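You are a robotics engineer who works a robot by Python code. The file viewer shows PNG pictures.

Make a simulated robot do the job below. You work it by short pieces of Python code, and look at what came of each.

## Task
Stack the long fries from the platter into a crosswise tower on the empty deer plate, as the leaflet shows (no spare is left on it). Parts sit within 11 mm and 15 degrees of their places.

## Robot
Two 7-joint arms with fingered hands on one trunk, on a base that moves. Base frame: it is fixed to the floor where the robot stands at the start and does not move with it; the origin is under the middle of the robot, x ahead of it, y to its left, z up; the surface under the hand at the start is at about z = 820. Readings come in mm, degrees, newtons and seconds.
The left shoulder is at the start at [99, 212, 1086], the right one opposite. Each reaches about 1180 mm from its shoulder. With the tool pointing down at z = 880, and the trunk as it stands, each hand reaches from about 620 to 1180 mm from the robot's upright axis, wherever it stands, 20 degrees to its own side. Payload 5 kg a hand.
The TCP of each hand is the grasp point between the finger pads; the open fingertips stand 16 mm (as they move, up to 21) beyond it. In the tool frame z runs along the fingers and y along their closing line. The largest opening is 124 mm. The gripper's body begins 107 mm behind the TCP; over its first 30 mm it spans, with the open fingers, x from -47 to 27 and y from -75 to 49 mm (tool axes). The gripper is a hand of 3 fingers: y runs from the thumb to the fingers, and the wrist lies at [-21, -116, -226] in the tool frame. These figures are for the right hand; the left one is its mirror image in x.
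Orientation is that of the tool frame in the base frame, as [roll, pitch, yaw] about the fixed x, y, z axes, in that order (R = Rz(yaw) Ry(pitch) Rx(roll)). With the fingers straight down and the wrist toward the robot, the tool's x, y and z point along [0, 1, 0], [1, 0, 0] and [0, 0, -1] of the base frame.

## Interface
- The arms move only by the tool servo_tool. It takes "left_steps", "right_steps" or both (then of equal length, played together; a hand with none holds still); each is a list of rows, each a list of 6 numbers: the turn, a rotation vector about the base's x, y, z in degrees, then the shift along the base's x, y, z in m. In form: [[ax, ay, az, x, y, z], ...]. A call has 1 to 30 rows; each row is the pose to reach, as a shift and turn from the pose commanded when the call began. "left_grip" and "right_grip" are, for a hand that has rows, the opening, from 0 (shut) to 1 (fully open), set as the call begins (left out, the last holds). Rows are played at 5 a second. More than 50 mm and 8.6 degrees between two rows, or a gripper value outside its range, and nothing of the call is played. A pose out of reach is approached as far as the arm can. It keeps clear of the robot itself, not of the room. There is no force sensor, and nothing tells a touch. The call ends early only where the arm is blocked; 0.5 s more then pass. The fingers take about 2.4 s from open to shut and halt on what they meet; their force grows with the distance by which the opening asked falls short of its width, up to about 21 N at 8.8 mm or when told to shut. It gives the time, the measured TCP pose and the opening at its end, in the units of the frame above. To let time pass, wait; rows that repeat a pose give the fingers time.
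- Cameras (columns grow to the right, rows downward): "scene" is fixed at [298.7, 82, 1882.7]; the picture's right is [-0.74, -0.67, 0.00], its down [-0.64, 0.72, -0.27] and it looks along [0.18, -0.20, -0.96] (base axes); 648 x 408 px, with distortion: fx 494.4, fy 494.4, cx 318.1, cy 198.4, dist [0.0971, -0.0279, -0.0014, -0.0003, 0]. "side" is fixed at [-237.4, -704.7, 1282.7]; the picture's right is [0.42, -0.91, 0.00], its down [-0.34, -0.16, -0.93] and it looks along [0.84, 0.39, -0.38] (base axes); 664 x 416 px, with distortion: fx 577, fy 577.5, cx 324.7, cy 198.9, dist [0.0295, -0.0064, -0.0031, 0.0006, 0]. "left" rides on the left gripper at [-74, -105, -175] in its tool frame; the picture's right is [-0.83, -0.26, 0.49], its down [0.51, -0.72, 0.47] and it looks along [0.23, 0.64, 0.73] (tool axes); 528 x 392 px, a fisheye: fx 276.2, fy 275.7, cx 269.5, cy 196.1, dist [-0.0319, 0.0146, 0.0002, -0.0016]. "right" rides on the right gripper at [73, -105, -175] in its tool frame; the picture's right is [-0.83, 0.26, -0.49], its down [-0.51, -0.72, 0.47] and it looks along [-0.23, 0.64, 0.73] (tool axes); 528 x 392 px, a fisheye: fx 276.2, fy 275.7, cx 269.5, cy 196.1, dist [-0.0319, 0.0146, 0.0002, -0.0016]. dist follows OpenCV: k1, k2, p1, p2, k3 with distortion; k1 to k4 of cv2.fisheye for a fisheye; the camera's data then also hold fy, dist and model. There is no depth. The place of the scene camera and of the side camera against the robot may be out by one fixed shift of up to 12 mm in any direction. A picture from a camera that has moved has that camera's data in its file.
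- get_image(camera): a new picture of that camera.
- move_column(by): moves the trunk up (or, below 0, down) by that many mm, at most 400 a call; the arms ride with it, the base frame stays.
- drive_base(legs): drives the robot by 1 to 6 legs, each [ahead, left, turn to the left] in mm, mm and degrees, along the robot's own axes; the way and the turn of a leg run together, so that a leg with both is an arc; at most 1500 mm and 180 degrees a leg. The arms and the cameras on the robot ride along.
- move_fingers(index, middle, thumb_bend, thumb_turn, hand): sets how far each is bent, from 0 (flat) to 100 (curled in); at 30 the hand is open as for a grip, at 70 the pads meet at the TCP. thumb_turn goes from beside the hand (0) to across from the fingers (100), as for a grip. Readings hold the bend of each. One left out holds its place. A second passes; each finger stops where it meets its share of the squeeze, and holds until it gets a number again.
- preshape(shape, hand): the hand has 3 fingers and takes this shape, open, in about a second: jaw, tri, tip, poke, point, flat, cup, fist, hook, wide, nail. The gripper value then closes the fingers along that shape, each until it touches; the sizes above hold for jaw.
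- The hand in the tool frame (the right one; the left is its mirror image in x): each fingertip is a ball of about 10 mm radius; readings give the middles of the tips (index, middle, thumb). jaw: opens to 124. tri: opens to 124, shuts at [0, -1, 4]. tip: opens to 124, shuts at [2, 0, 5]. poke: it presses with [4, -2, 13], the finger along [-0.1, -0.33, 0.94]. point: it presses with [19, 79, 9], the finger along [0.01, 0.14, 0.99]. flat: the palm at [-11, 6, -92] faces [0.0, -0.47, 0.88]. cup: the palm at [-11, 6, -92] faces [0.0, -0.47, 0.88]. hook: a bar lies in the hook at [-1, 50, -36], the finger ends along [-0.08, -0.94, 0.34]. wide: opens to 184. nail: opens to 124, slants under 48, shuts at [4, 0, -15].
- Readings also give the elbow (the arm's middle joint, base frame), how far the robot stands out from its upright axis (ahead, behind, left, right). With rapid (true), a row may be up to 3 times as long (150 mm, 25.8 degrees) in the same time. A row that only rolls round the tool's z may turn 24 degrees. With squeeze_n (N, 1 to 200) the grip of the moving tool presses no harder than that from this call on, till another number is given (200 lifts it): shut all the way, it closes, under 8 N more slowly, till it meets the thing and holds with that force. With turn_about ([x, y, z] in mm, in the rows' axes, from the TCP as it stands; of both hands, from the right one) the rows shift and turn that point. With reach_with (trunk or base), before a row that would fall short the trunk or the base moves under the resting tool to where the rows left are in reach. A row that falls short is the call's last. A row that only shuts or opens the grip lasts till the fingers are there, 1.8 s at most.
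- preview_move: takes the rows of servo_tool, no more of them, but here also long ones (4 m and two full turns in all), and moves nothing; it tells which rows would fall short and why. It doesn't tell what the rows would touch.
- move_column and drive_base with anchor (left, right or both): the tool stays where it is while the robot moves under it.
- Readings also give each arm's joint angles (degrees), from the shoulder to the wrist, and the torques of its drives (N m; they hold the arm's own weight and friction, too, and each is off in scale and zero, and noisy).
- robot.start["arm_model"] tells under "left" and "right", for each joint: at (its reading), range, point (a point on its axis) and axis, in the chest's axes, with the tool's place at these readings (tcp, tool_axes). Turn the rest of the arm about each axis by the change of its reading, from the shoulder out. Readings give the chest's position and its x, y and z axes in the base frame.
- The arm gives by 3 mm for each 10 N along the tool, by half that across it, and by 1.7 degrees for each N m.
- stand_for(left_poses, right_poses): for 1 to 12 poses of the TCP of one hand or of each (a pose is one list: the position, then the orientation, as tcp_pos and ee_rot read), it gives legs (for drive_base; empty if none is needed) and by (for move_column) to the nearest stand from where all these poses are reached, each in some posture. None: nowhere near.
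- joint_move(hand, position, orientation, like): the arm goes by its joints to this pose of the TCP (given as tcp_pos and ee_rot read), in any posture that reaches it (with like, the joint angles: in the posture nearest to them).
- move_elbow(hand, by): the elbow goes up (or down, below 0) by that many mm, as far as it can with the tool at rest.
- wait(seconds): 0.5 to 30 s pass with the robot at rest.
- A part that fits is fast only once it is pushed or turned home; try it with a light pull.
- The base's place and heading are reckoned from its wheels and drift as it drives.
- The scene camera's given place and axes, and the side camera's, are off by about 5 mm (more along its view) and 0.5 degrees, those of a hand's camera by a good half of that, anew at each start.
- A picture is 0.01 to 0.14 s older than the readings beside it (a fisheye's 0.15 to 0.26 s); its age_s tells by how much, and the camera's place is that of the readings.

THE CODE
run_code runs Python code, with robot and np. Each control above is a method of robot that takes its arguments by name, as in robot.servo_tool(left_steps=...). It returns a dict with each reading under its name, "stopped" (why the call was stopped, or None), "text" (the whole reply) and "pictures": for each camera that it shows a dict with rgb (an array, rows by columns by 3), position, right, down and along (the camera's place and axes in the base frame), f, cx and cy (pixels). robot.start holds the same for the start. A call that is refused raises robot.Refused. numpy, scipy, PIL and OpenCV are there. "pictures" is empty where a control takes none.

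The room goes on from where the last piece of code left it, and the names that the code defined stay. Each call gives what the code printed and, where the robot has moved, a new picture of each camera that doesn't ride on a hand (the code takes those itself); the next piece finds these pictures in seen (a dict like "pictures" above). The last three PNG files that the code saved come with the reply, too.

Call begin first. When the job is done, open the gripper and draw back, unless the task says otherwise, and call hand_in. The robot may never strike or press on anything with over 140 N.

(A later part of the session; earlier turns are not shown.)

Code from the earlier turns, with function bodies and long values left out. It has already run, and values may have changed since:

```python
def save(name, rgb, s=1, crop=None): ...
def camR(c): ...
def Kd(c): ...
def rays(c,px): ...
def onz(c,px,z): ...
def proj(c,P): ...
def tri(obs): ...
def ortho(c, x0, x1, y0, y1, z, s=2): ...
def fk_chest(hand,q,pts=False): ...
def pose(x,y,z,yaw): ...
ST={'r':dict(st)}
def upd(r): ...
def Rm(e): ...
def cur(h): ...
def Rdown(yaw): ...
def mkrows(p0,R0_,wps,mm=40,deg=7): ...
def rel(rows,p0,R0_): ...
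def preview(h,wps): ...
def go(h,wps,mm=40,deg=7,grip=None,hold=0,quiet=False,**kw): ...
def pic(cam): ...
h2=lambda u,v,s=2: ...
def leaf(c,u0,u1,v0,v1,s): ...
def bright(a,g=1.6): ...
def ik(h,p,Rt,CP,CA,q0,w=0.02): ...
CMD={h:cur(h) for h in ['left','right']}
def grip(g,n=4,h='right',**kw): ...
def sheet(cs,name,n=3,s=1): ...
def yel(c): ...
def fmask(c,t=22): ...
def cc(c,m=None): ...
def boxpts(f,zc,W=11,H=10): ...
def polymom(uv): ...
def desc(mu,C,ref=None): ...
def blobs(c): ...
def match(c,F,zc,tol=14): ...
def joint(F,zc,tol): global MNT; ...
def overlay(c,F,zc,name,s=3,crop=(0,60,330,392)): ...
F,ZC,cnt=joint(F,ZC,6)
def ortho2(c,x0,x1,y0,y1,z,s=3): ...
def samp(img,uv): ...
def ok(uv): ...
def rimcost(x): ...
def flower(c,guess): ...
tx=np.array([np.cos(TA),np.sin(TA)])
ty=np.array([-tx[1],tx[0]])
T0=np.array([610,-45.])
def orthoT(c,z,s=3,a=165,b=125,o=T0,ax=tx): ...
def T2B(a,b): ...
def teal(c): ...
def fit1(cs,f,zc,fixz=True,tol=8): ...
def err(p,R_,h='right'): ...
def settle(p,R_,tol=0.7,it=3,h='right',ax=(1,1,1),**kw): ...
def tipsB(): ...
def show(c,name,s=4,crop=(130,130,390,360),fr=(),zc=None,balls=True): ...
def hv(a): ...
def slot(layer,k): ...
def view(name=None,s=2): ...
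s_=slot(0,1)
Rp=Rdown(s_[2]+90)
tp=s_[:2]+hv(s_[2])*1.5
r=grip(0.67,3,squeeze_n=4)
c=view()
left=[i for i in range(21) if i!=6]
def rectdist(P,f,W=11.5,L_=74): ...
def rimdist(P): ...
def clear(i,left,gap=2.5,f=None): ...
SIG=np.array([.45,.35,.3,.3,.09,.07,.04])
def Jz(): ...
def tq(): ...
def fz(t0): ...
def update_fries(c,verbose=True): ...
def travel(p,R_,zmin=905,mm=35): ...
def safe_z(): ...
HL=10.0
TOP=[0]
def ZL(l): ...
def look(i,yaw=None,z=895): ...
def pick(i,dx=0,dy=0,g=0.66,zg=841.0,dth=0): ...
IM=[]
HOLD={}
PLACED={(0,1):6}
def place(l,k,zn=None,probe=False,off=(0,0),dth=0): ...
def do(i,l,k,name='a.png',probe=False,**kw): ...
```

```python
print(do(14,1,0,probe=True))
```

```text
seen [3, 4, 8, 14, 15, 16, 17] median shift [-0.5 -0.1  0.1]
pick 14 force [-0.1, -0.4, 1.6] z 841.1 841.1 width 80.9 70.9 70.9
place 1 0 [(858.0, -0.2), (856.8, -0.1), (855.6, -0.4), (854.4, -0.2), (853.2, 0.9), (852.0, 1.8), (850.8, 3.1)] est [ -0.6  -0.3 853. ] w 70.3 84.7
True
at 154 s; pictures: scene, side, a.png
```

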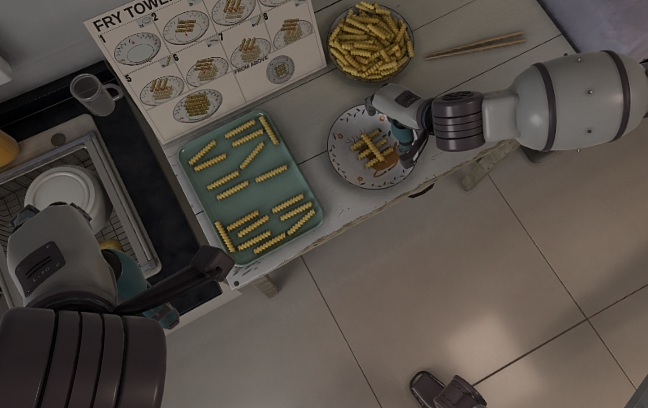

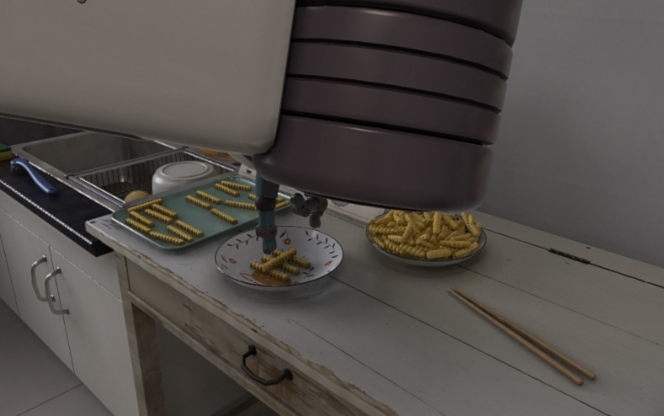

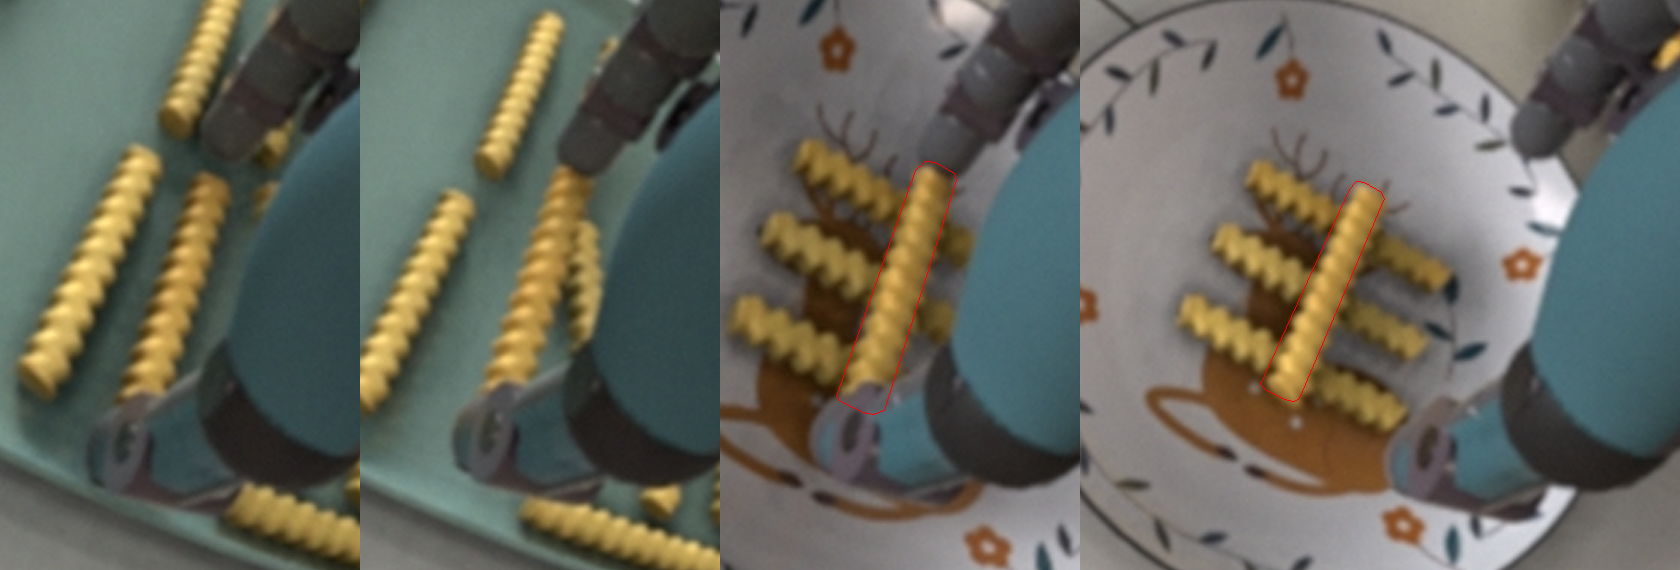

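```python
RAD={1:8.7,-1:10.}
def dip(s,r): return 10. if s>=r else (0. if s<=0 else r-np.sqrt(r*r-s*s))
def gapinfo(i,e,dx=0):
    f=F[i];u=hv(f[2]);xt=hv(f[2]+90);out=[]
    for s in np.arange(3,13,1.):
        P=f[:2]+e*u*(37+s)+xt*dx;o=min([rectdist(P,F[j]) for j in left if j!=i]+[99])
        out.append((float(s),round(float(dip(s,RAD[e])),1),round(float(dip(o,RAD[e])),1),round(float(rimdist(P)),1)))
    return out
def down_touch(p,R_,z0,z1,thr=1.5,step=1.0):
    go('right',[((p[0],p[1],z0+1.5),R_)],mm=5,hold=1,quiet=True);t0=tq()
    go('right',[((p[0],p[1],z0),R_)],hold=1,quiet=True);t0=(t0+tq())/2;fs=[]
    for z in np.arange(z0-step,z1-0.01,-step):
        go('right',[((p[0],p[1],z),R_)],quiet=True);fs.append((round(float(z),1),round(fz(t0),1)))
        if fs[-1][1]>thr: return z,fs
    return None,fs
def close_lift(i,p,R_):
    c0=view();w0=ST['r']['right_gripper_width']
    r=grip(0,1,squeeze_n=4);r=grip(0,2,squeeze_n=4);w1=r['right_gripper_width'];c1=view()
    go('right',[((p[0],p[1],850),R_,4.5),((p[0],p[1],880),R_,12)],hold=1,quiet=True);c2=view();w2=ST['r']['right_gripper_width']
    print('pick',i,'z',c0['est'][2].round(1),c1['est'][2].round(1),'width',w0,w1,w2)
    IM.extend([show(c,None,3,(205,160,325,350),balls=False) for c in (c0,c2)])
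    good=66<w2<77
    if good: left.remove(i)
    return good
def slide(i,e,s0,push,dx=0,g=0.66,side=0):
    # e: the crowded end (+1 index, -1 thumb); its ball comes down s0 beyond that end and pushes the fry by push
    f=F[i];u=hv(f[2]);R_=Rdown(f[2]+90);xt=R_[:2,0]
    go('right',[(np.r_[f[:2],875],R_,20),(np.r_[f[:2],860],R_,10)],grip=g,hold=1,quiet=True,squeeze_n=4)
    w=ST['r']['right_gripper_width'];half=w/2+10.3
    p=f[:2]+e*u*(37+s0-half)+xt*dx
    z,fs=down_touch(p,R_,852,841);print('w',w,fs)
    zz=841 if z is None else z+1.3
    IM[:]=[show(view(),None,3,(205,160,325,350),fr=[f],balls=False)]
    d=850.2-zz;r=RAD[e];sc=np.sqrt(max(r*r-(r-min(d,r))**2,0))
    p2=p-e*u*(push+s0-sc)+xt*side
    go('right',[(np.r_[p,zz],R_),(np.r_[p2,zz],R_,2.5)],hold=1,quiet=True)
    F[i,:2]+=-e*u*push+xt*side
    IM.append(show(view(),None,3,(205,160,325,350),fr=[F[i]],balls=False))
    return p2,zz,R_
look(4);print(gapinfo(4,-1))
```

```text
seen [3, 4, 8, 9, 10, 15, 16, 17, 18] median shift [-1.8  2.6  0.1]
[(3.0, 0.5, 10.0, 108.0), (4.0, 0.8, 10.0, 107.0), (5.0, 1.3, 10.0, 106.0), (6.0, 2.0, 10.0, 105.0), (7.0, 2.9, 10.0, 104.0), (8.0, 4.0, 7.3, 103.0), (9.0, 5.6, 5.0, 102.0), (10.0, 10.0, 3.5, 101.0), (11.0, 10.0, 2.5, 100.0), (12.0, 10.0, 1.7, 99.0)]
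at 157 s; pictures: scene, side
```

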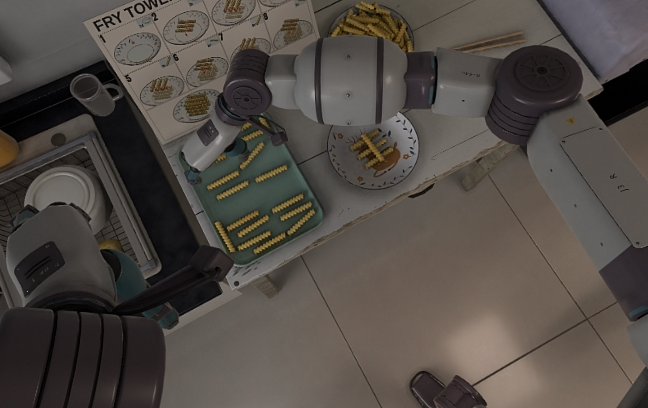

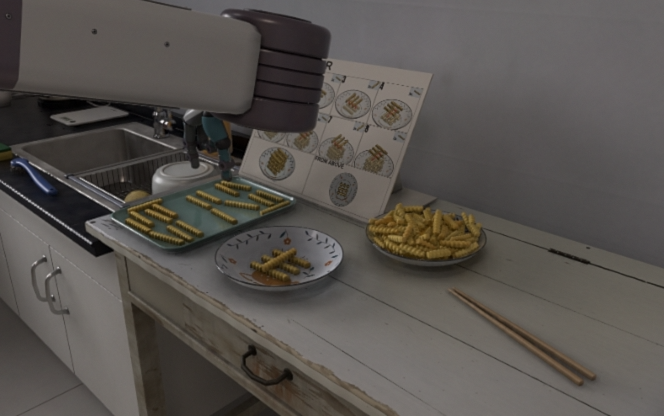

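```python
upd(robot.wait(seconds=0.5));c=view();update_fries(c);print(c['est']-CMD['right'][0])
for p,y in [((640,-100,895),161),((560,-150,890),71),((650,-60,895),140)]:
    go('right',[(p,Rdown(y))],hold=3,quiet=True);c=view();update_fries(c);print(c['est']-CMD['right'][0])
```

```text
seen [3, 4, 8, 9, 10, 15, 16, 17, 18] median shift [-2.   2.1  0.1]
[0.4 1.5 0.8]
seen [3, 4, 8, 10, 15, 16, 17, 18] median shift [-0.5  1.3  0.1]
[0.4 2.2 0.1]
seen [3, 4, 8, 9, 10, 11, 12, 13, 15, 16, 17, 18, 20] median shift [ 0.4  0.5 -0. ]
[-1.4  0.5 -0.2]
seen [3, 4, 8, 9, 10, 15, 16, 17, 18, 20] median shift [ 0.6  0.5 -0. ]
[0.4 0.1 0.9]
at 165 s; pictures: scene, side
```

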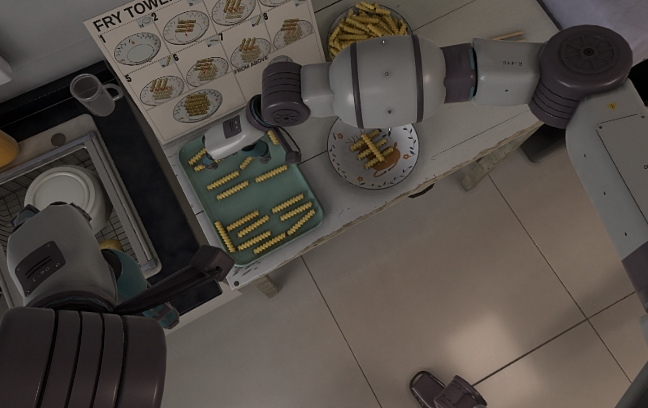

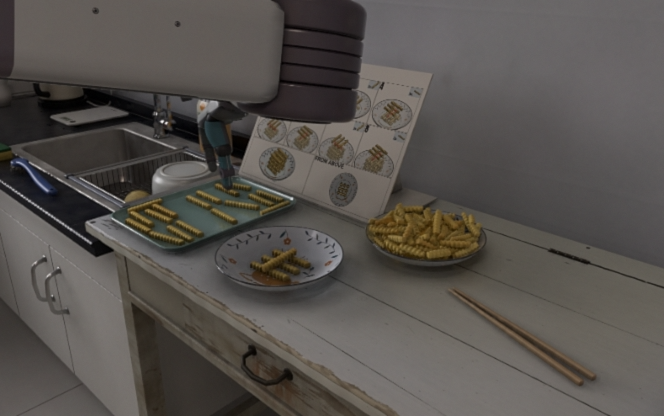

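```python
p2,zz,R_=slide(4,-1,8.5,7)
save('a.png',np.hstack(IM),1.5);print(clear(4,left))
```

```text
w 80.8 [(851.0, -0.1), (850.0, -0.2), (849.0, 0.4), (848.0, -0.1), (847.0, -0.2), (846.0, -0.0), (845.0, 0.2), (844.0, -0.1), (843.0, 0.8), (842.0, -0.3), (841.0, -0.2)]
[np.float64(18.0), 3, np.float64(5.6), np.float64(2.1), 15, np.float64(95.5)]
at 175 s; pictures: scene, side, a.png
```

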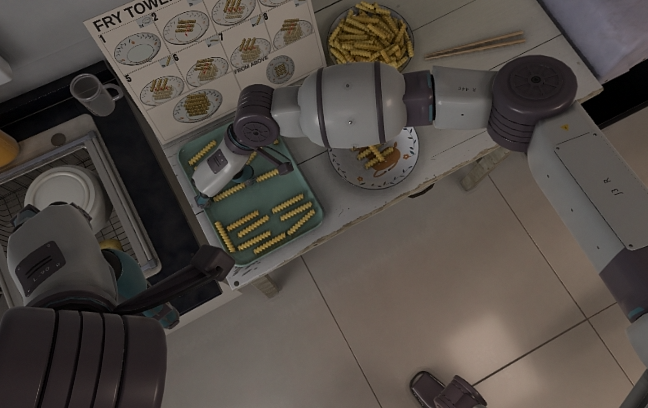

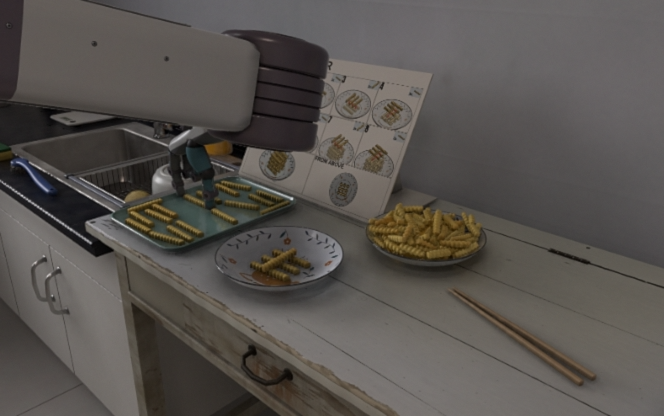

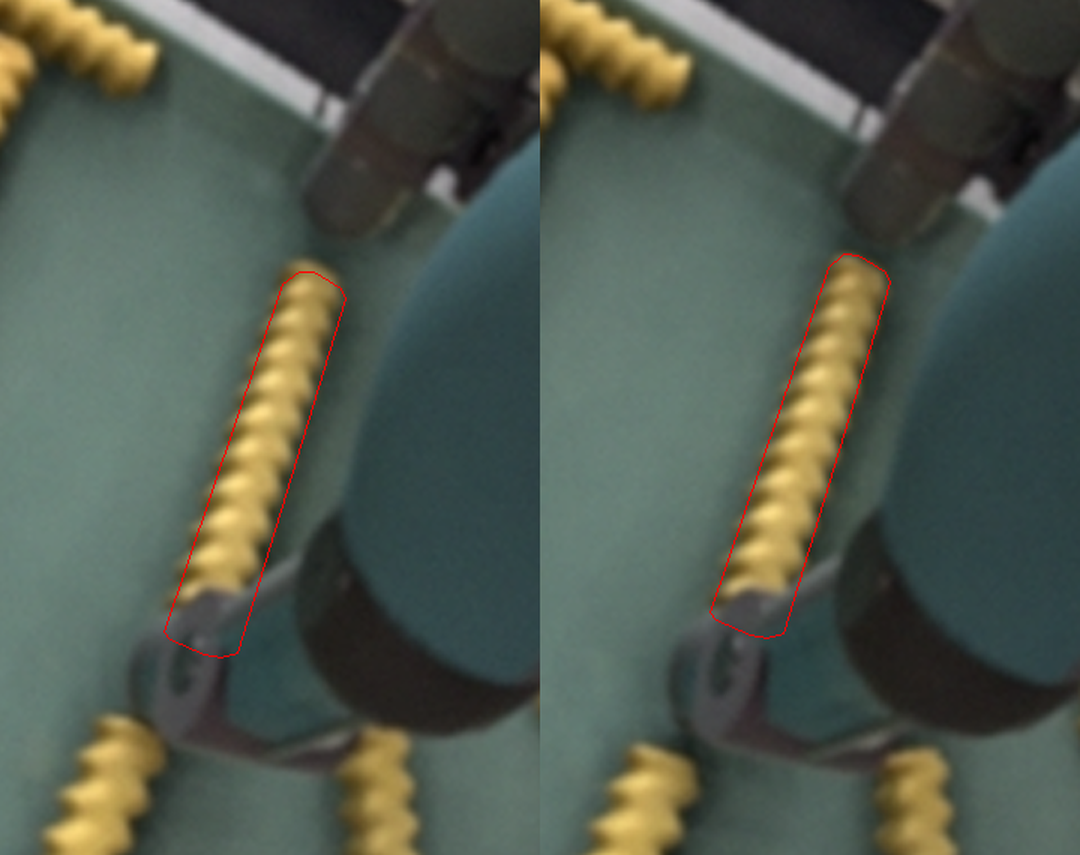

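```python
IM.clear()
if close_lift(4,p2,R_): place(1,1)
save('a.png',np.hstack(IM))
c=look(15);show(c,'b.png',3,(0,100,330,392),fr=[F[j] for j in left],balls=False);print(gapinfo(15,-1),clear(15,left))
```

```text
pick 4 z 840.3 840.7 width 80.2 70.8 70.5
place 1 1 [(857.0, -0.9), (855.5, -0.9), (854.0, -0.5)] est [  0.3   0.1 854.2] w 70.4 83.6
seen [8, 15, 16, 17] median shift [-0.4  0.3  0. ]
  moved 15 [-0.7 -2.  -0.1]
[(3.0, 0.5, 10.0, 14.4), (4.0, 0.8, 10.0, 13.4), (5.0, 1.3, 10.0, 12.4), (6.0, 2.0, 10.0, 11.4), (7.0, 2.9, 10.0, 10.4), (8.0, 4.0, 10.0, 9.4), (9.0, 5.6, 10.0, 8.4), (10.0, 10.0, 10.0, 7.4), (11.0, 10.0, 10.0, 6.4), (12.0, 10.0, 10.0, 5.4)] [np.float64(24.8), 3, np.float64(93.7), np.float64(50.5), 20, np.float64(-5.1)]
at 192 s; pictures: scene, side, a.png, b.png
```

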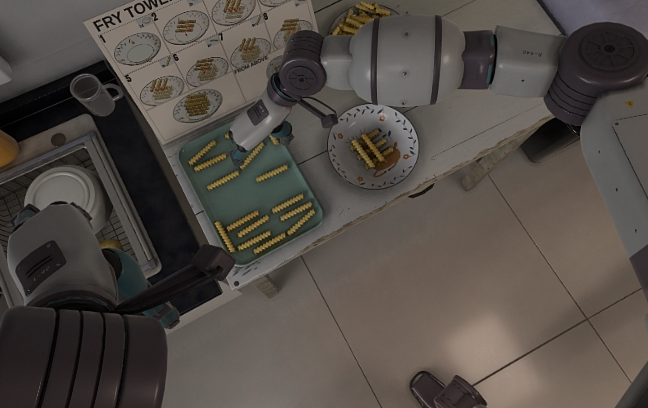

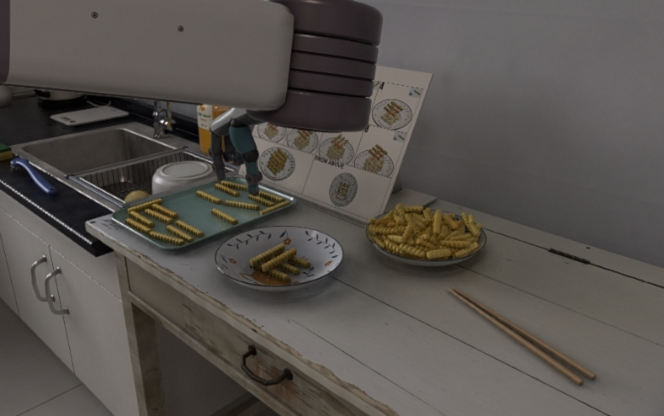

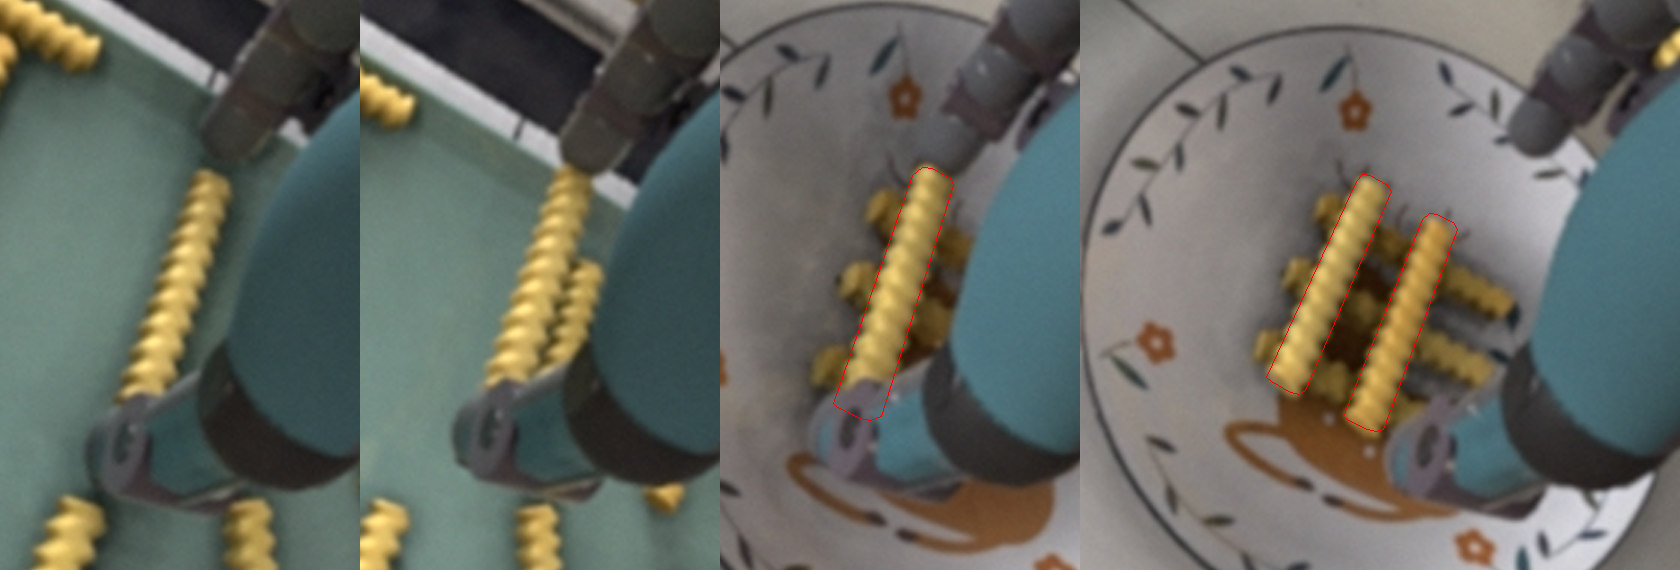

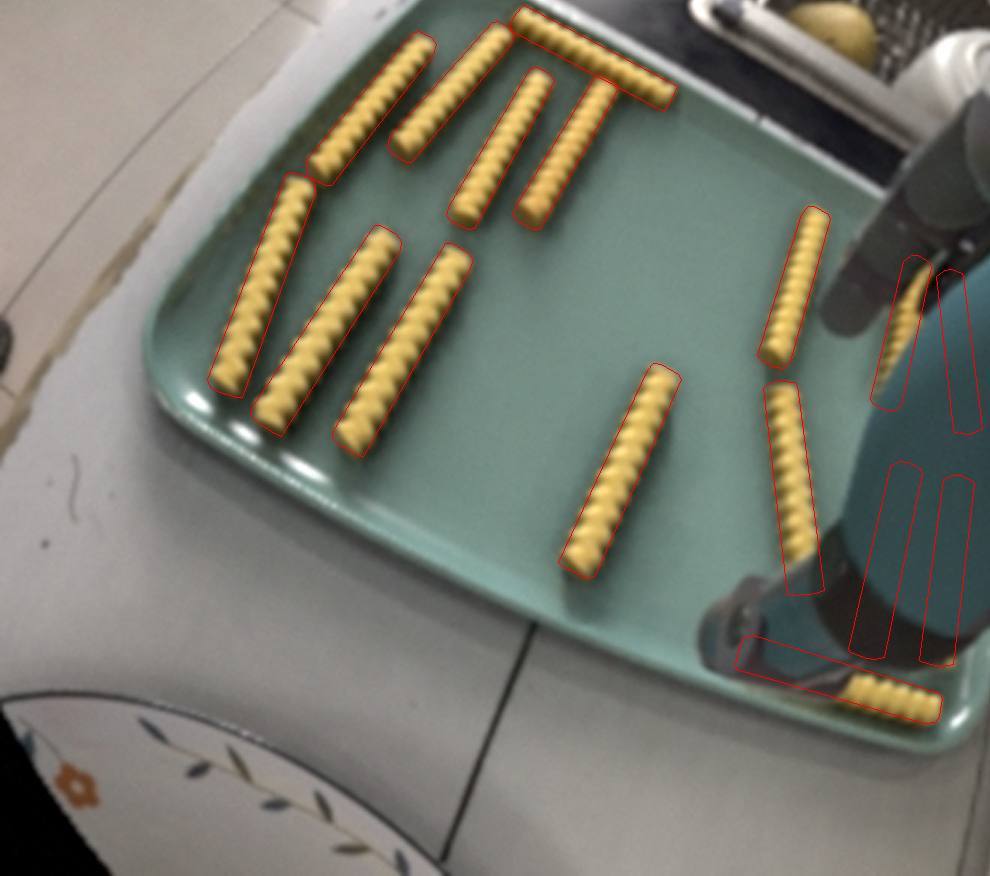

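```python
def slide_pick(i,e,s0,push,**kw):
    p2,zz,R_=slide(i,e,s0,push,**kw);f=F[i]
    p=f[:2].copy() if zz>841.5 else p2
    if zz>841.5:
        t0=tq();go('right',[(np.r_[p,zz],R_,3)],quiet=True)
        go('right',[(np.r_[p,zz-0.5],R_)],hold=1,quiet=True);t0=tq();fs=[]
        for z in np.linspace(zz-0.5,841,max(2,int((zz-841)/2)+2))[1:]:
            go('right',[(np.r_[p,z],R_)],quiet=True);fs.append((round(float(z),1),round(fz(t0),1)))
            if fs[-1][1]>3: break
        print(fs)
        if z>843.2:
            IM.append(show(view(),None,3,(205,160,325,350),fr=[f],balls=False));save('t.png',np.hstack(IM));go('right',[(np.r_[p,862],R_,5)],quiet=True);return False
    IM[:]=IM[:1]
    g=close_lift(i,p,R_);IM.pop(1)
    if not g: save('t.png',np.hstack(IM))
    return g
if slide_pick(15,-1,8.5,14): place(1,-1);save('a.png',np.hstack(IM))
```

```text
w 81.4 [(851.0, -0.3), (850.0, -0.4), (849.0, -0.2), (848.0, -0.4), (847.0, 0.5), (846.0, 1.8)]
[(845.3, -0.5), (843.9, -0.1), (842.5, 0.2), (841.0, -0.1)]
pick 15 z 840.5 840.8 width 82.1 70.8 70.8
place 1 -1 [(857.0, -0.1), (855.5, 0.1), (854.0, 0.3)] est [ -0.2   0.3 854.6] w 70.7 83.9
at 216 s; pictures: scene, side, a.png
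```

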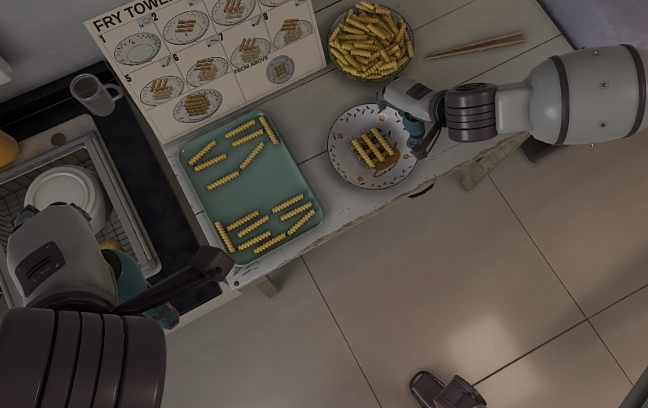

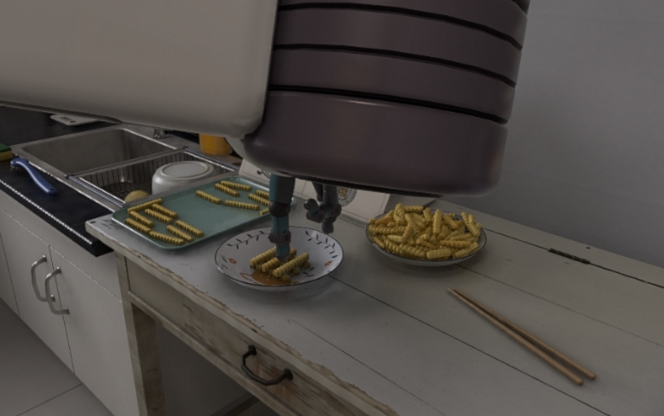

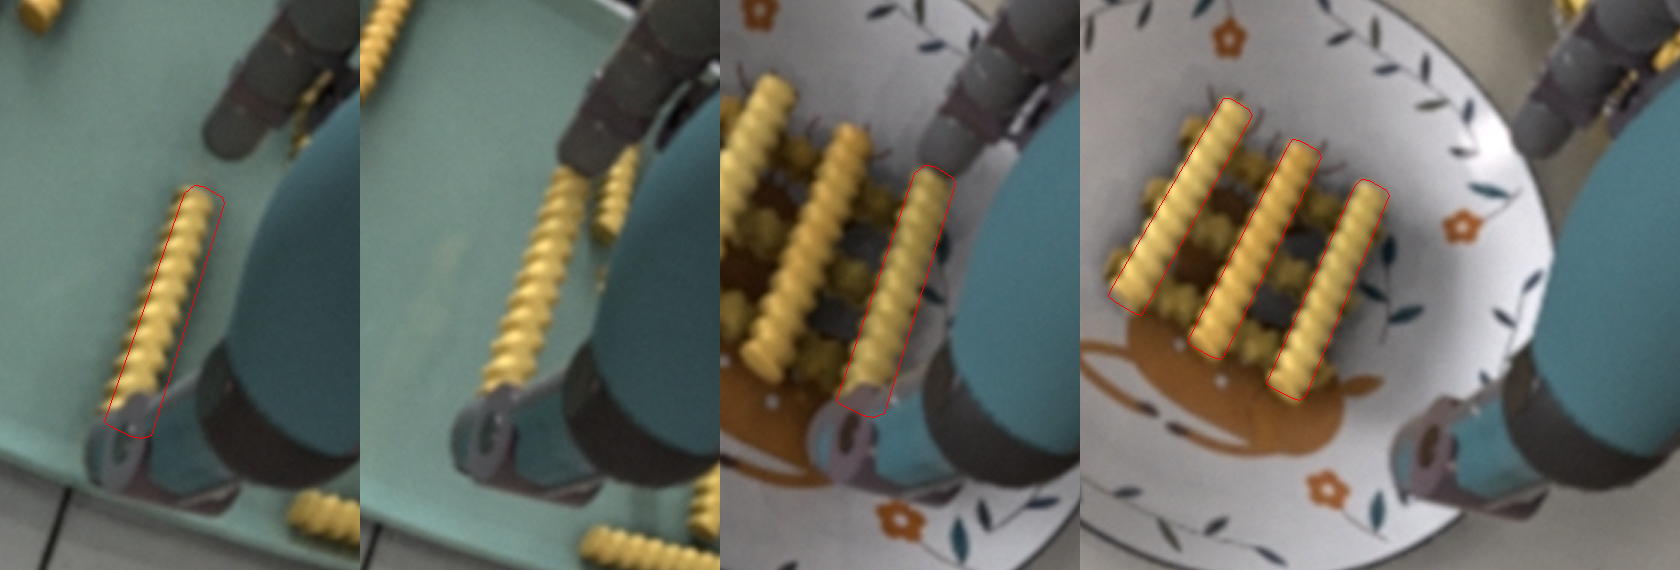

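```python
def side_move(i,along,newc,newth,g=0.2,lift=2.0,dy=0):
    f=F[i].copy();u=hv(f[2]);R_=Rdown(f[2]);p=f[:2]+u*along+R_[:2,1]*dy
    travel(np.r_[p,885],R_,safe_z() if CMD['right'][0][1]<-200 else 885)
    go('right',[(np.r_[p,860],R_,10)],grip=g,hold=4,quiet=True,squeeze_n=4);print('open',ST['r']['right_gripper_width'],ST['r']['right_fingertips'])
    z,fs=down_touch(p,R_,852,841,thr=2.5,step=2.2);print(fs)
    IM[:]=[show(view(),None,3,(170,180,340,340),fr=[f],balls=False)]
    if z is not None and z>843:
        go('right',[(np.r_[p,862],R_,5)],quiet=True);save('t.png',IM[0]);return False
    r=grip(0,1,squeeze_n=3);r=grip(0,2,squeeze_n=3);w=r['right_gripper_width'];print('side width',w,r['right_fingertips'])
    IM.append(show(view(),None,3,(170,180,340,340),fr=[f],balls=False))
    R2=Rdown(newth);p2=np.array(newc)+hv(newth)*along
    go('right',[(np.r_[p,841+lift],R_),(np.r_[p2,841+lift],R2,8),(np.r_[p2,841.3],R2)],deg=5,hold=1,quiet=True)
    F[i,:3]=[*newc,newth];print('after',ST['r']['right_gripper_width'])
    IM.append(show(view(),None,3,(170,180,340,340),fr=[F[i]],balls=False))
    grip(g,3,squeeze_n=4);go('right',[(np.r_[p2,856],R2,5),(np.r_[p2,885],R2,15)],quiet=True)
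    grip(0.66,4,squeeze_n=4)
    return True
side_move(13,0,T2B(15.,-30.),71)
c=look(13);IM.append(show(c,None,3,(130,180,330,340),fr=[F[j] for j in left],balls=False));save('a.png',np.hstack(IM))
```

```text
open 26.3 [[1.9, 22.4, 5.0], [-13.1, -3.9, -58.1], [0.2, -24.9, 3.9]]
[(849.8, 0.4), (847.6, 0.5), (845.4, 0.5), (843.2, 0.2), (841.0, 1.5)]
side width 2.6 [[2.8, 10.7, 5.9], [-12.2, -3.5, -63.5], [0.6, -13.8, 4.1]]
!! stopped None err [ 3.3 -1.5  4.9]
clock: 229.4
left_tcp_pos: [492.5, 177.0, 1349.2]
left_ee_rot: [-179.9, 0.2, 90.0]
left_gripper_width: 123.7
left_shape: jaw
left_bend: [30.0, 30.0, 30.0, 97.0]
left_fingertips: [[-8.8, 71.2, 3.8], [16.3, 71.9, 4.9], [0.2, -72.4, 1.0]]
left_joint angles: [111.0, 35.9, -47.6, 112.4, 65.5, -115.2, 59.3]
left_joint torques: [35.89, 2.63, 13.22, -2.85, -1.0, 0.64, 0.03]
left_elbow: [293.3, 533.0, 1295.4]
right_tcp_pos: [617.8, -79.7, 846.2]
right_ee_rot: [179.4, -0.1, 70.6]
right_gripper_width: 3.3
right_shape: tip
right_bend: [70.0, 97.0, 68.0, 100.0]
right_fingertips: [[4.7, 7.2, 4.3], [-12.2, -
Traceback (most recent call last):
  File "code36", line 19, in <module>
    side_move(13,0,T2B(15.,-30.),71)
    ~~~~~~~~~^^^^^^^^^^^^^^^^^^^^^^^
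  File "code36", line 13, in side_move
    go('right',[(np.r_[p,841+lift],R_),(np.r_[p2,841+lift],R2,8),(np.r_[p2,841.3],R2)],deg=5,hold=1,quiet=True)
    ~~^^^^^^^^^^^^^^^^^^^^^^^^^^^^^^^^^^^^^^^^^^^^^^^^^^^^^^^^^^^^^^^^^^^^^^^^^^^^^^^^^^^^^^^^^^^^^^^^^^^^^^^^^
  File "code5", line 14, in go
    raise RuntimeError('move fell short')
RuntimeError: move fell short
at 229 s; pictures: scene, side
```

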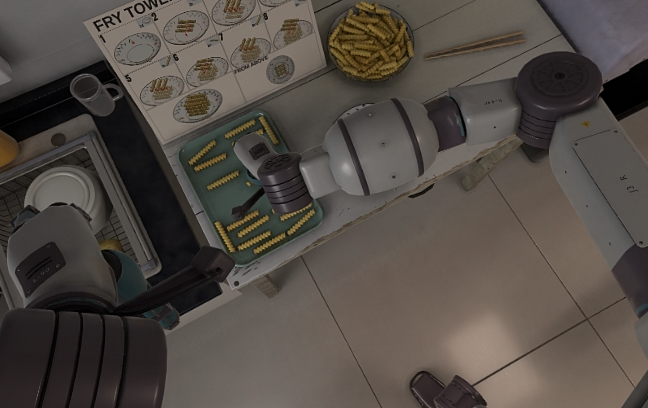

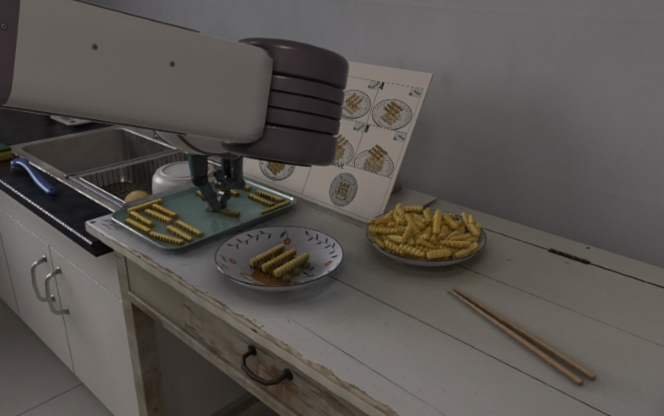

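```python
print(tq());c=view();IM.append(show(c,None,3,(170,180,340,340),balls=False))
p2=T2B(15.,-30.);CMD['right']=(np.r_[p2,841.3],Rdown(71))
r=robot.servo_tool(right_steps=[[0,0,0,0,0,0.004],[0,0,0,0,0,0.006],[0,0,0,0,0,0.006],[0,0,0,0,0,0.006]],right_grip=0.2,squeeze_n=4);upd(r);CMD['right']=(np.r_[p2,847.3],Rdown(71))
print(cur('right')[0]-CMD['right'][0],r['right_gripper_width'])
go('right',[(np.r_[p2,860],Rdown(71),5),(np.r_[p2,890],Rdown(71),15)],hold=2)
grip(0.66,5,squeeze_n=4)
F[13,:3]=[*p2,71]
c=look(13);save('a.png',np.hstack(IM));show(c,'b.png',3,(0,100,330,392),fr=[F[j] for j in left],balls=False);print(c['est']-CMD['right'][0])
```

```text
[21.6  0.2  8.8  3.5  1.3  0.4 -0.2]
[-0.8 -1.   0.5] 23.8
right at [613.8 -78.8 889.5] [-179.9    0.    70.7] err [-0.7 -0.6 -0.5] w 24.5 t 232.0
seen [3, 8, 10, 16, 17, 18, 20] median shift [-2.4  2.3  0. ]
  moved 20 [-2.3  0.5 -0. ]
fry 13 not matched
[-0.3 -0.1  0.9]
at 238 s; pictures: scene, side, a.png, b.png
```

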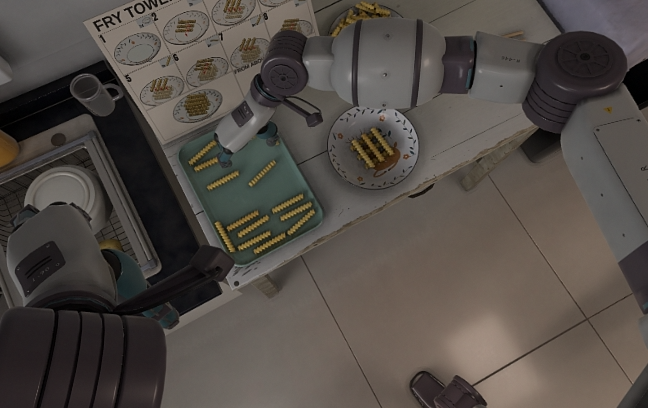

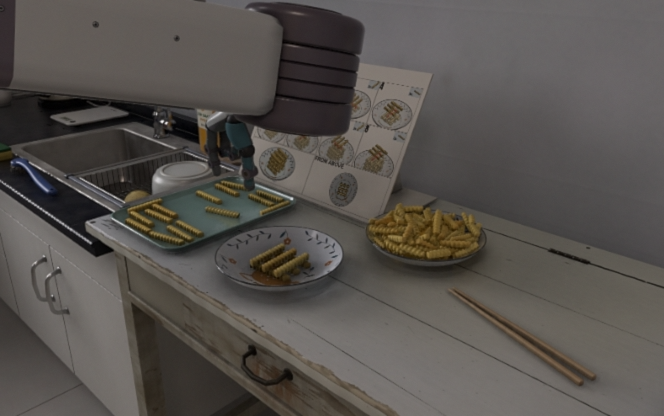

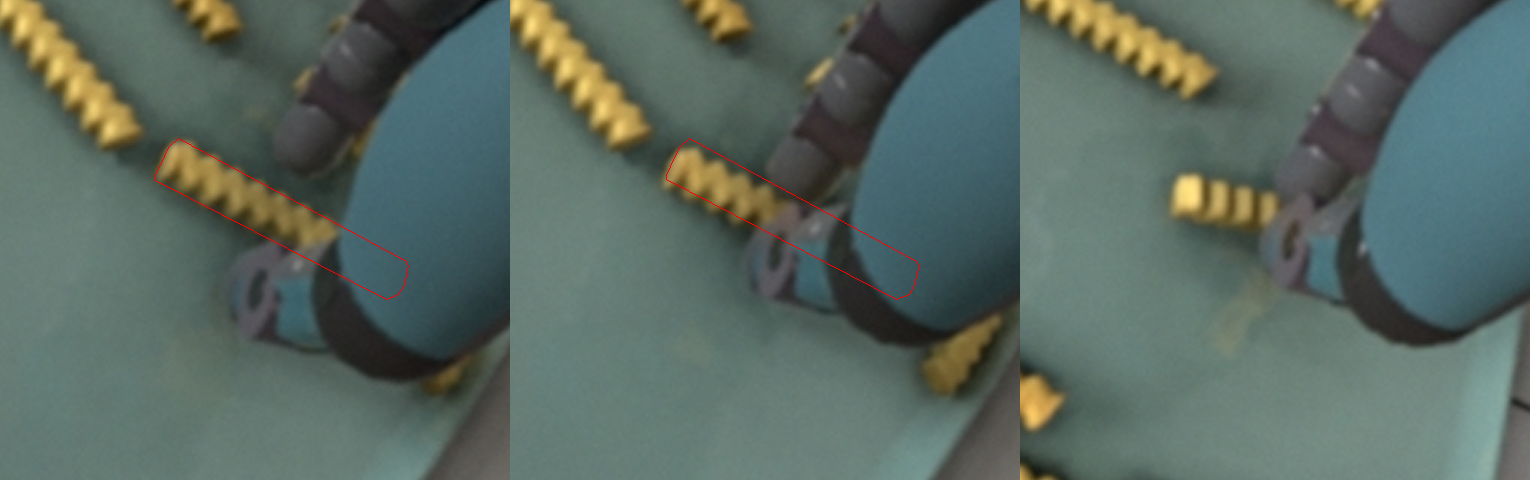

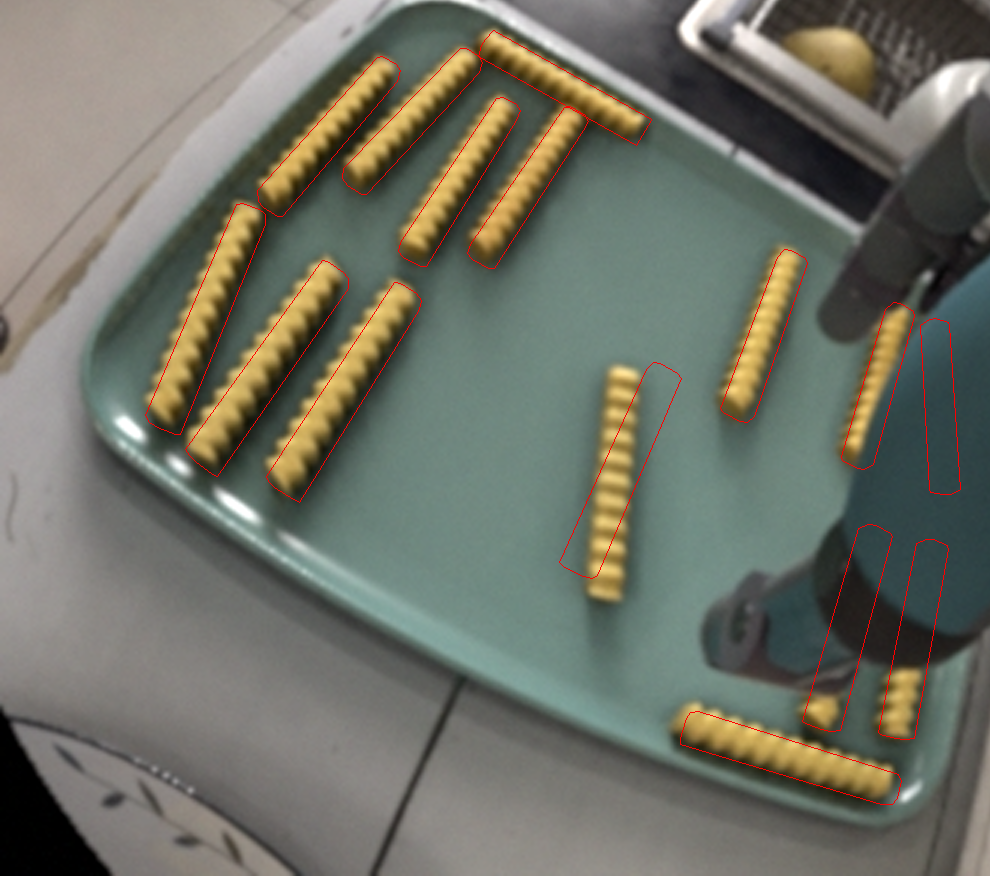

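```python
def locate(c,near,zc=None,rad=30):
    zc=ZC if zc is None else zc;d=cc(c);best=None
    for mu,C,P in blobs(c):
        a,b,w,dd=desc(mu,C);E=onz(d,[a,b],zc)[:,:2];m=E.mean(0);L_=np.linalg.norm(E[0]-E[1])
        if 62<L_<88 and np.linalg.norm(m-near)<rad and (best is None or np.linalg.norm(m-near)<best[0]):
            v=E[0]-E[1];best=(np.linalg.norm(m-near),np.r_[m,(np.degrees(np.arctan2(v[1],v[0]))+50)%180-50,75])
    return None if best is None else best[1]
def update_fries(c,verbose=True,skip=()):
    out=[]
    for j in left:
        o=fit1([c],F[j],ZC,tol=7)
        if o: out.append((j,o[0][:3]-F[j,:3]))
    med=np.median([d for j,d in out],0) if len(out)>2 else np.zeros(3)
    if verbose: print('seen',[j for j,d in out],'median shift',med)
    for j,d in out:
        if (np.linalg.norm(d[:2]-med[:2])>1.5 or abs(d[2])>2.5): 
            near=np.linalg.norm(F[j,:2]-c['tcp'][0][:2])<80
            print('  moved',j,d-med,'' if near else '(far, kept)')
            if near: F[j,:3]+=d-np.r_[med[:2],0]
    return [j for j,d in out]
F[20]=[674.1,-169.5,-17.4,75.2]
F[13]=locate(c,F[13,:2]);print(F[13]);cs=[]
for p,y in [((650,-110,890),165),((610,-130,890),120),((600,-130,890),71),((660,-150,890),90)]:
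    go('right',[(p,Rdown(y))],hold=3,quiet=True);c=view();update_fries(c);cs.append(c)
for j in (13,3,16,20): print(j,F[j],fit1(cs,F[j],ZC,False))
save('a.png',np.hstack([show(c,None,3,(110,150,290,330),fr=[F[13]],balls=False) for c in cs[:3]]))
```

```text
[611.1 -83.4  88.5  75. ]
seen [3, 8, 13, 16, 17] median shift [-0.6  0.3  0. ]
  moved 13 [ 2.2 -1.6  0. ] 
seen [3, 8, 10, 13, 16, 17, 18] median shift [0.6 1.8 0.1]
seen [3, 7, 8, 9, 10, 11, 12, 13, 16] median shift [-0.4 -0.6 -0.3]
seen [0, 1, 3, 11, 12, 13] median shift [-0.6 -0.1 -0. ]
13 [613.3 -85.   88.6  75. ] (array([612.1, -84.9,  88.5, 833.4]), 4, np.float64(0.5656733622482376))
3 [666.2 -15.6  71.9  74.5] (array([664.7, -16.1,  71.9, 832.1]), 4, np.float64(0.6618953785842866))
16 [524.  -72.7  70.7  75.2] (array([523.7, -72.3,  70.6, 832.4]), 3, np.float64(0.6034236219805573))
20 [ 674.1 -169.5  -17.4   75.2] None
at 244 s; pictures: scene, side, a.png
```

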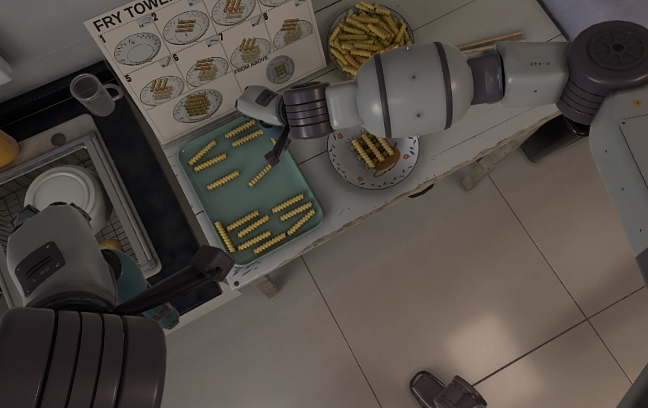

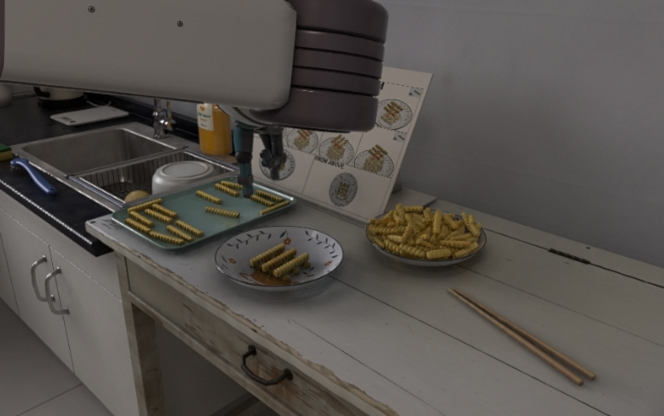

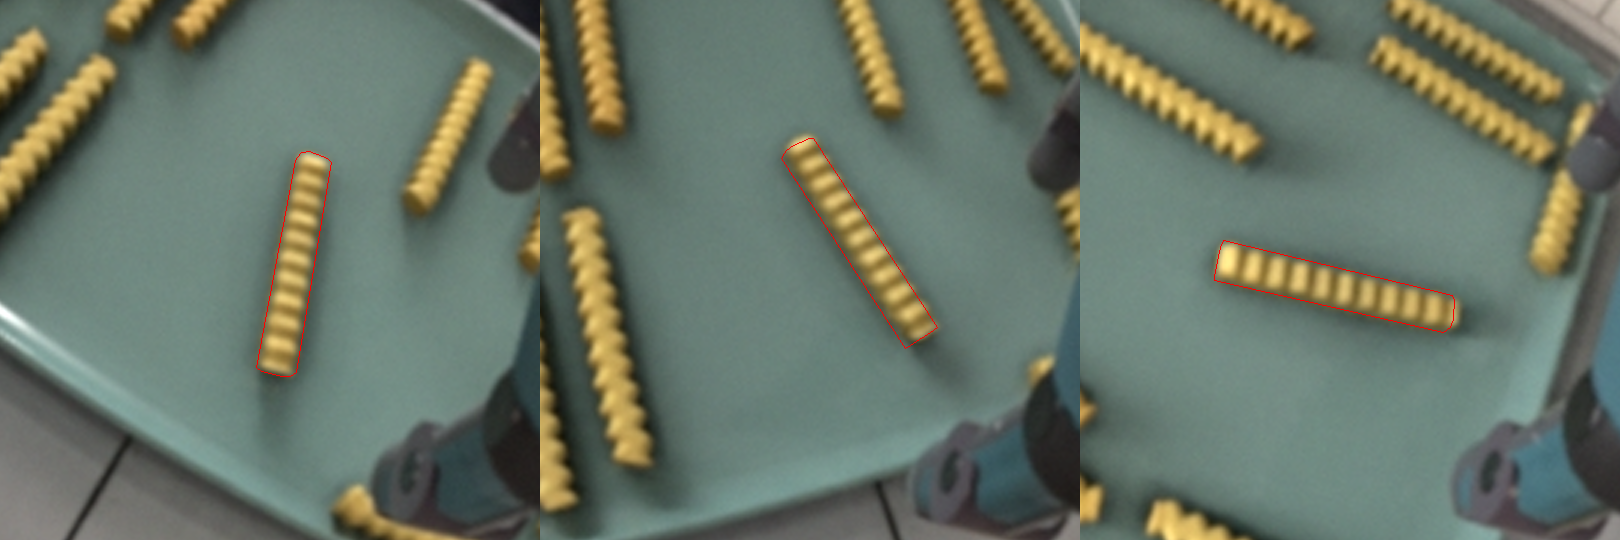

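```python
def Rlean(yaw,a): return Rdown(yaw)@Rm([0,a,0])   # a>0: fingers point toward +x tool, hand leans to -x tool
def padpose(xy,zp,R_): return np.r_[xy,zp]-R_[:,2]*6.7
f=F[13].copy();f[:2]=[613,-84.8];Ra=Rlean(f[2]+90,-37);Rb=Rlean(161,28);nc=T2B(-10.,-28.)
print(Ra[:,2]*100,Rb[:,2]*100)
wp=[(padpose(f[:2],880,Ra),Ra),(padpose(f[:2],835,Ra),Ra),(padpose(f[:2],860,Ra),Ra),(padpose(nc,860,Rb),Rb),(padpose(nc,836,Rb),Rb)]
print(preview('right',[(np.r_[f[:2],900],Rdown(170))]+wp)['text'])
```

```text
[ 60.2  -1.5 -79.9] [-44.4  15.3 -88.3]
every row is in reach
right fingertips at the last pose, as now bent (base frame): [[610.0, -21.0, 837.0], [630.0, -85.0, 885.0], [577.0, -117.0, 838.0]]
at 244 s; pictures: scene, side
```

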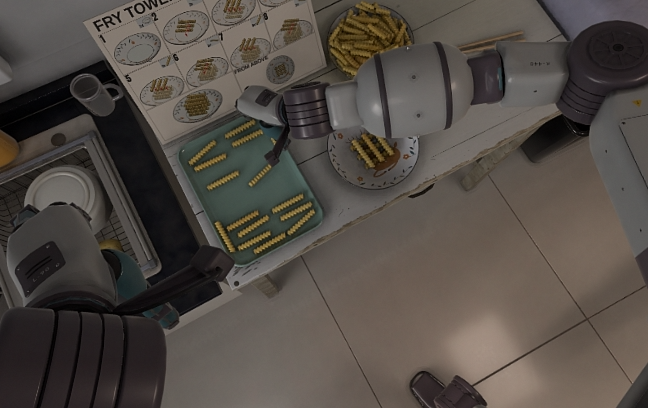

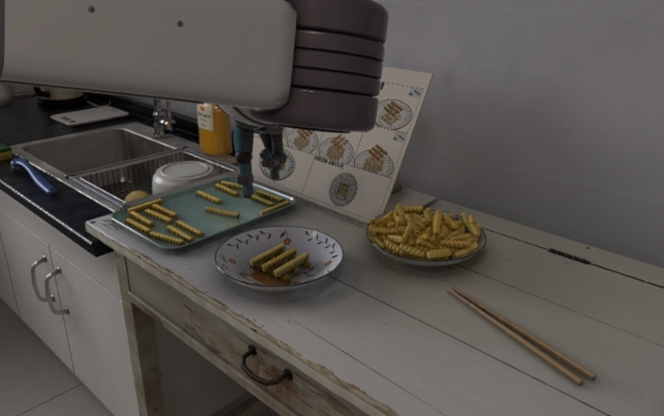

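```python
def go(h,wps,mm=40,deg=7,grip=None,hold=0,quiet=False,**kw):
    p0,R0_=CMD[h];rows=mkrows(p0,R0_,wps,mm,deg);rows+= [rows[-1]]*hold
    while rows:
        ch,rows=rows[:30],rows[30:]
        a={h+'_steps':rel(ch,*CMD[h])}
        if grip is not None: a[h+'_grip']=float(grip)
        r=upd(robot.servo_tool(**a,**kw));CMD[h]=ch[-1]
        p,Rr=cur(h);e=np.linalg.norm(p-ch[-1][0])
        if r['stopped'] or e>7:
            print('!! stopped',r['stopped'],'err',p-ch[-1][0])
            if r['stopped']: CMD[h]=cur(h);print(r['text'][:400])
            raise RuntimeError('move fell short')
    if not quiet: print(h,'at',p,np.array(r[h+'_ee_rot']),'err',p-CMD[h][0],'w',r[h+'_gripper_width'],'t',r['clock'])
    return r
go('right',[(np.r_[f[:2],900],Rdown(170)),(padpose(f[:2],885,Ra),Ra)],grip=0.68,deg=6,squeeze_n=4)
pa=padpose(f[:2],835,Ra)
go('right',[(pa+[0,0,18],Ra,10)],hold=1)
z,fs=down_touch(pa,Ra,pa[2]+8,pa[2]-2,thr=1.6,step=1.25);print(pa,z,fs)
za=pa[2]-1 if z is None else z+1.5
go('right',[(np.r_[pa[:2],za],Ra)],quiet=True)
IM[:]=[show(view(),None,3,(190,160,340,350),fr=[f],balls=False)]
r=grip(0,1,squeeze_n=5);r=grip(0,2,squeeze_n=5);print(r['right_gripper_width'])
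go('right',[(np.r_[pa[:2],za+8],Ra,4),(np.r_[pa[:2],za+28],Ra,10)],hold=1)
IM.append(show(view(),None,3,(190,160,340,350),balls=False));save('a.png',np.hstack(IM))
```

```text
right at [609.  -83.6 890.7] [-179.9   36.9  178.7] err [0.  1.1 0.3] w 87.3 t 248.9
right at [609.  -84.  858.5] [-179.9   36.8  178.6] err [0.  0.7 0.1] w 87.3 t 250.0
[609.  -84.7 840.4] None [(847.1, -0.1), (845.9, -0.1), (844.6, -0.1), (843.4, -0.1), (842.1, -0.2), (840.9, -0.1), (839.6, 0.0), (838.4, 1.0)]
70.9
right at [609.3 -85.6 867.7] [-179.9   36.8  178.5] err [ 0.3 -0.9  0.3] w 70.9 t 258.5
at 259 s; pictures: scene, side, a.png
```

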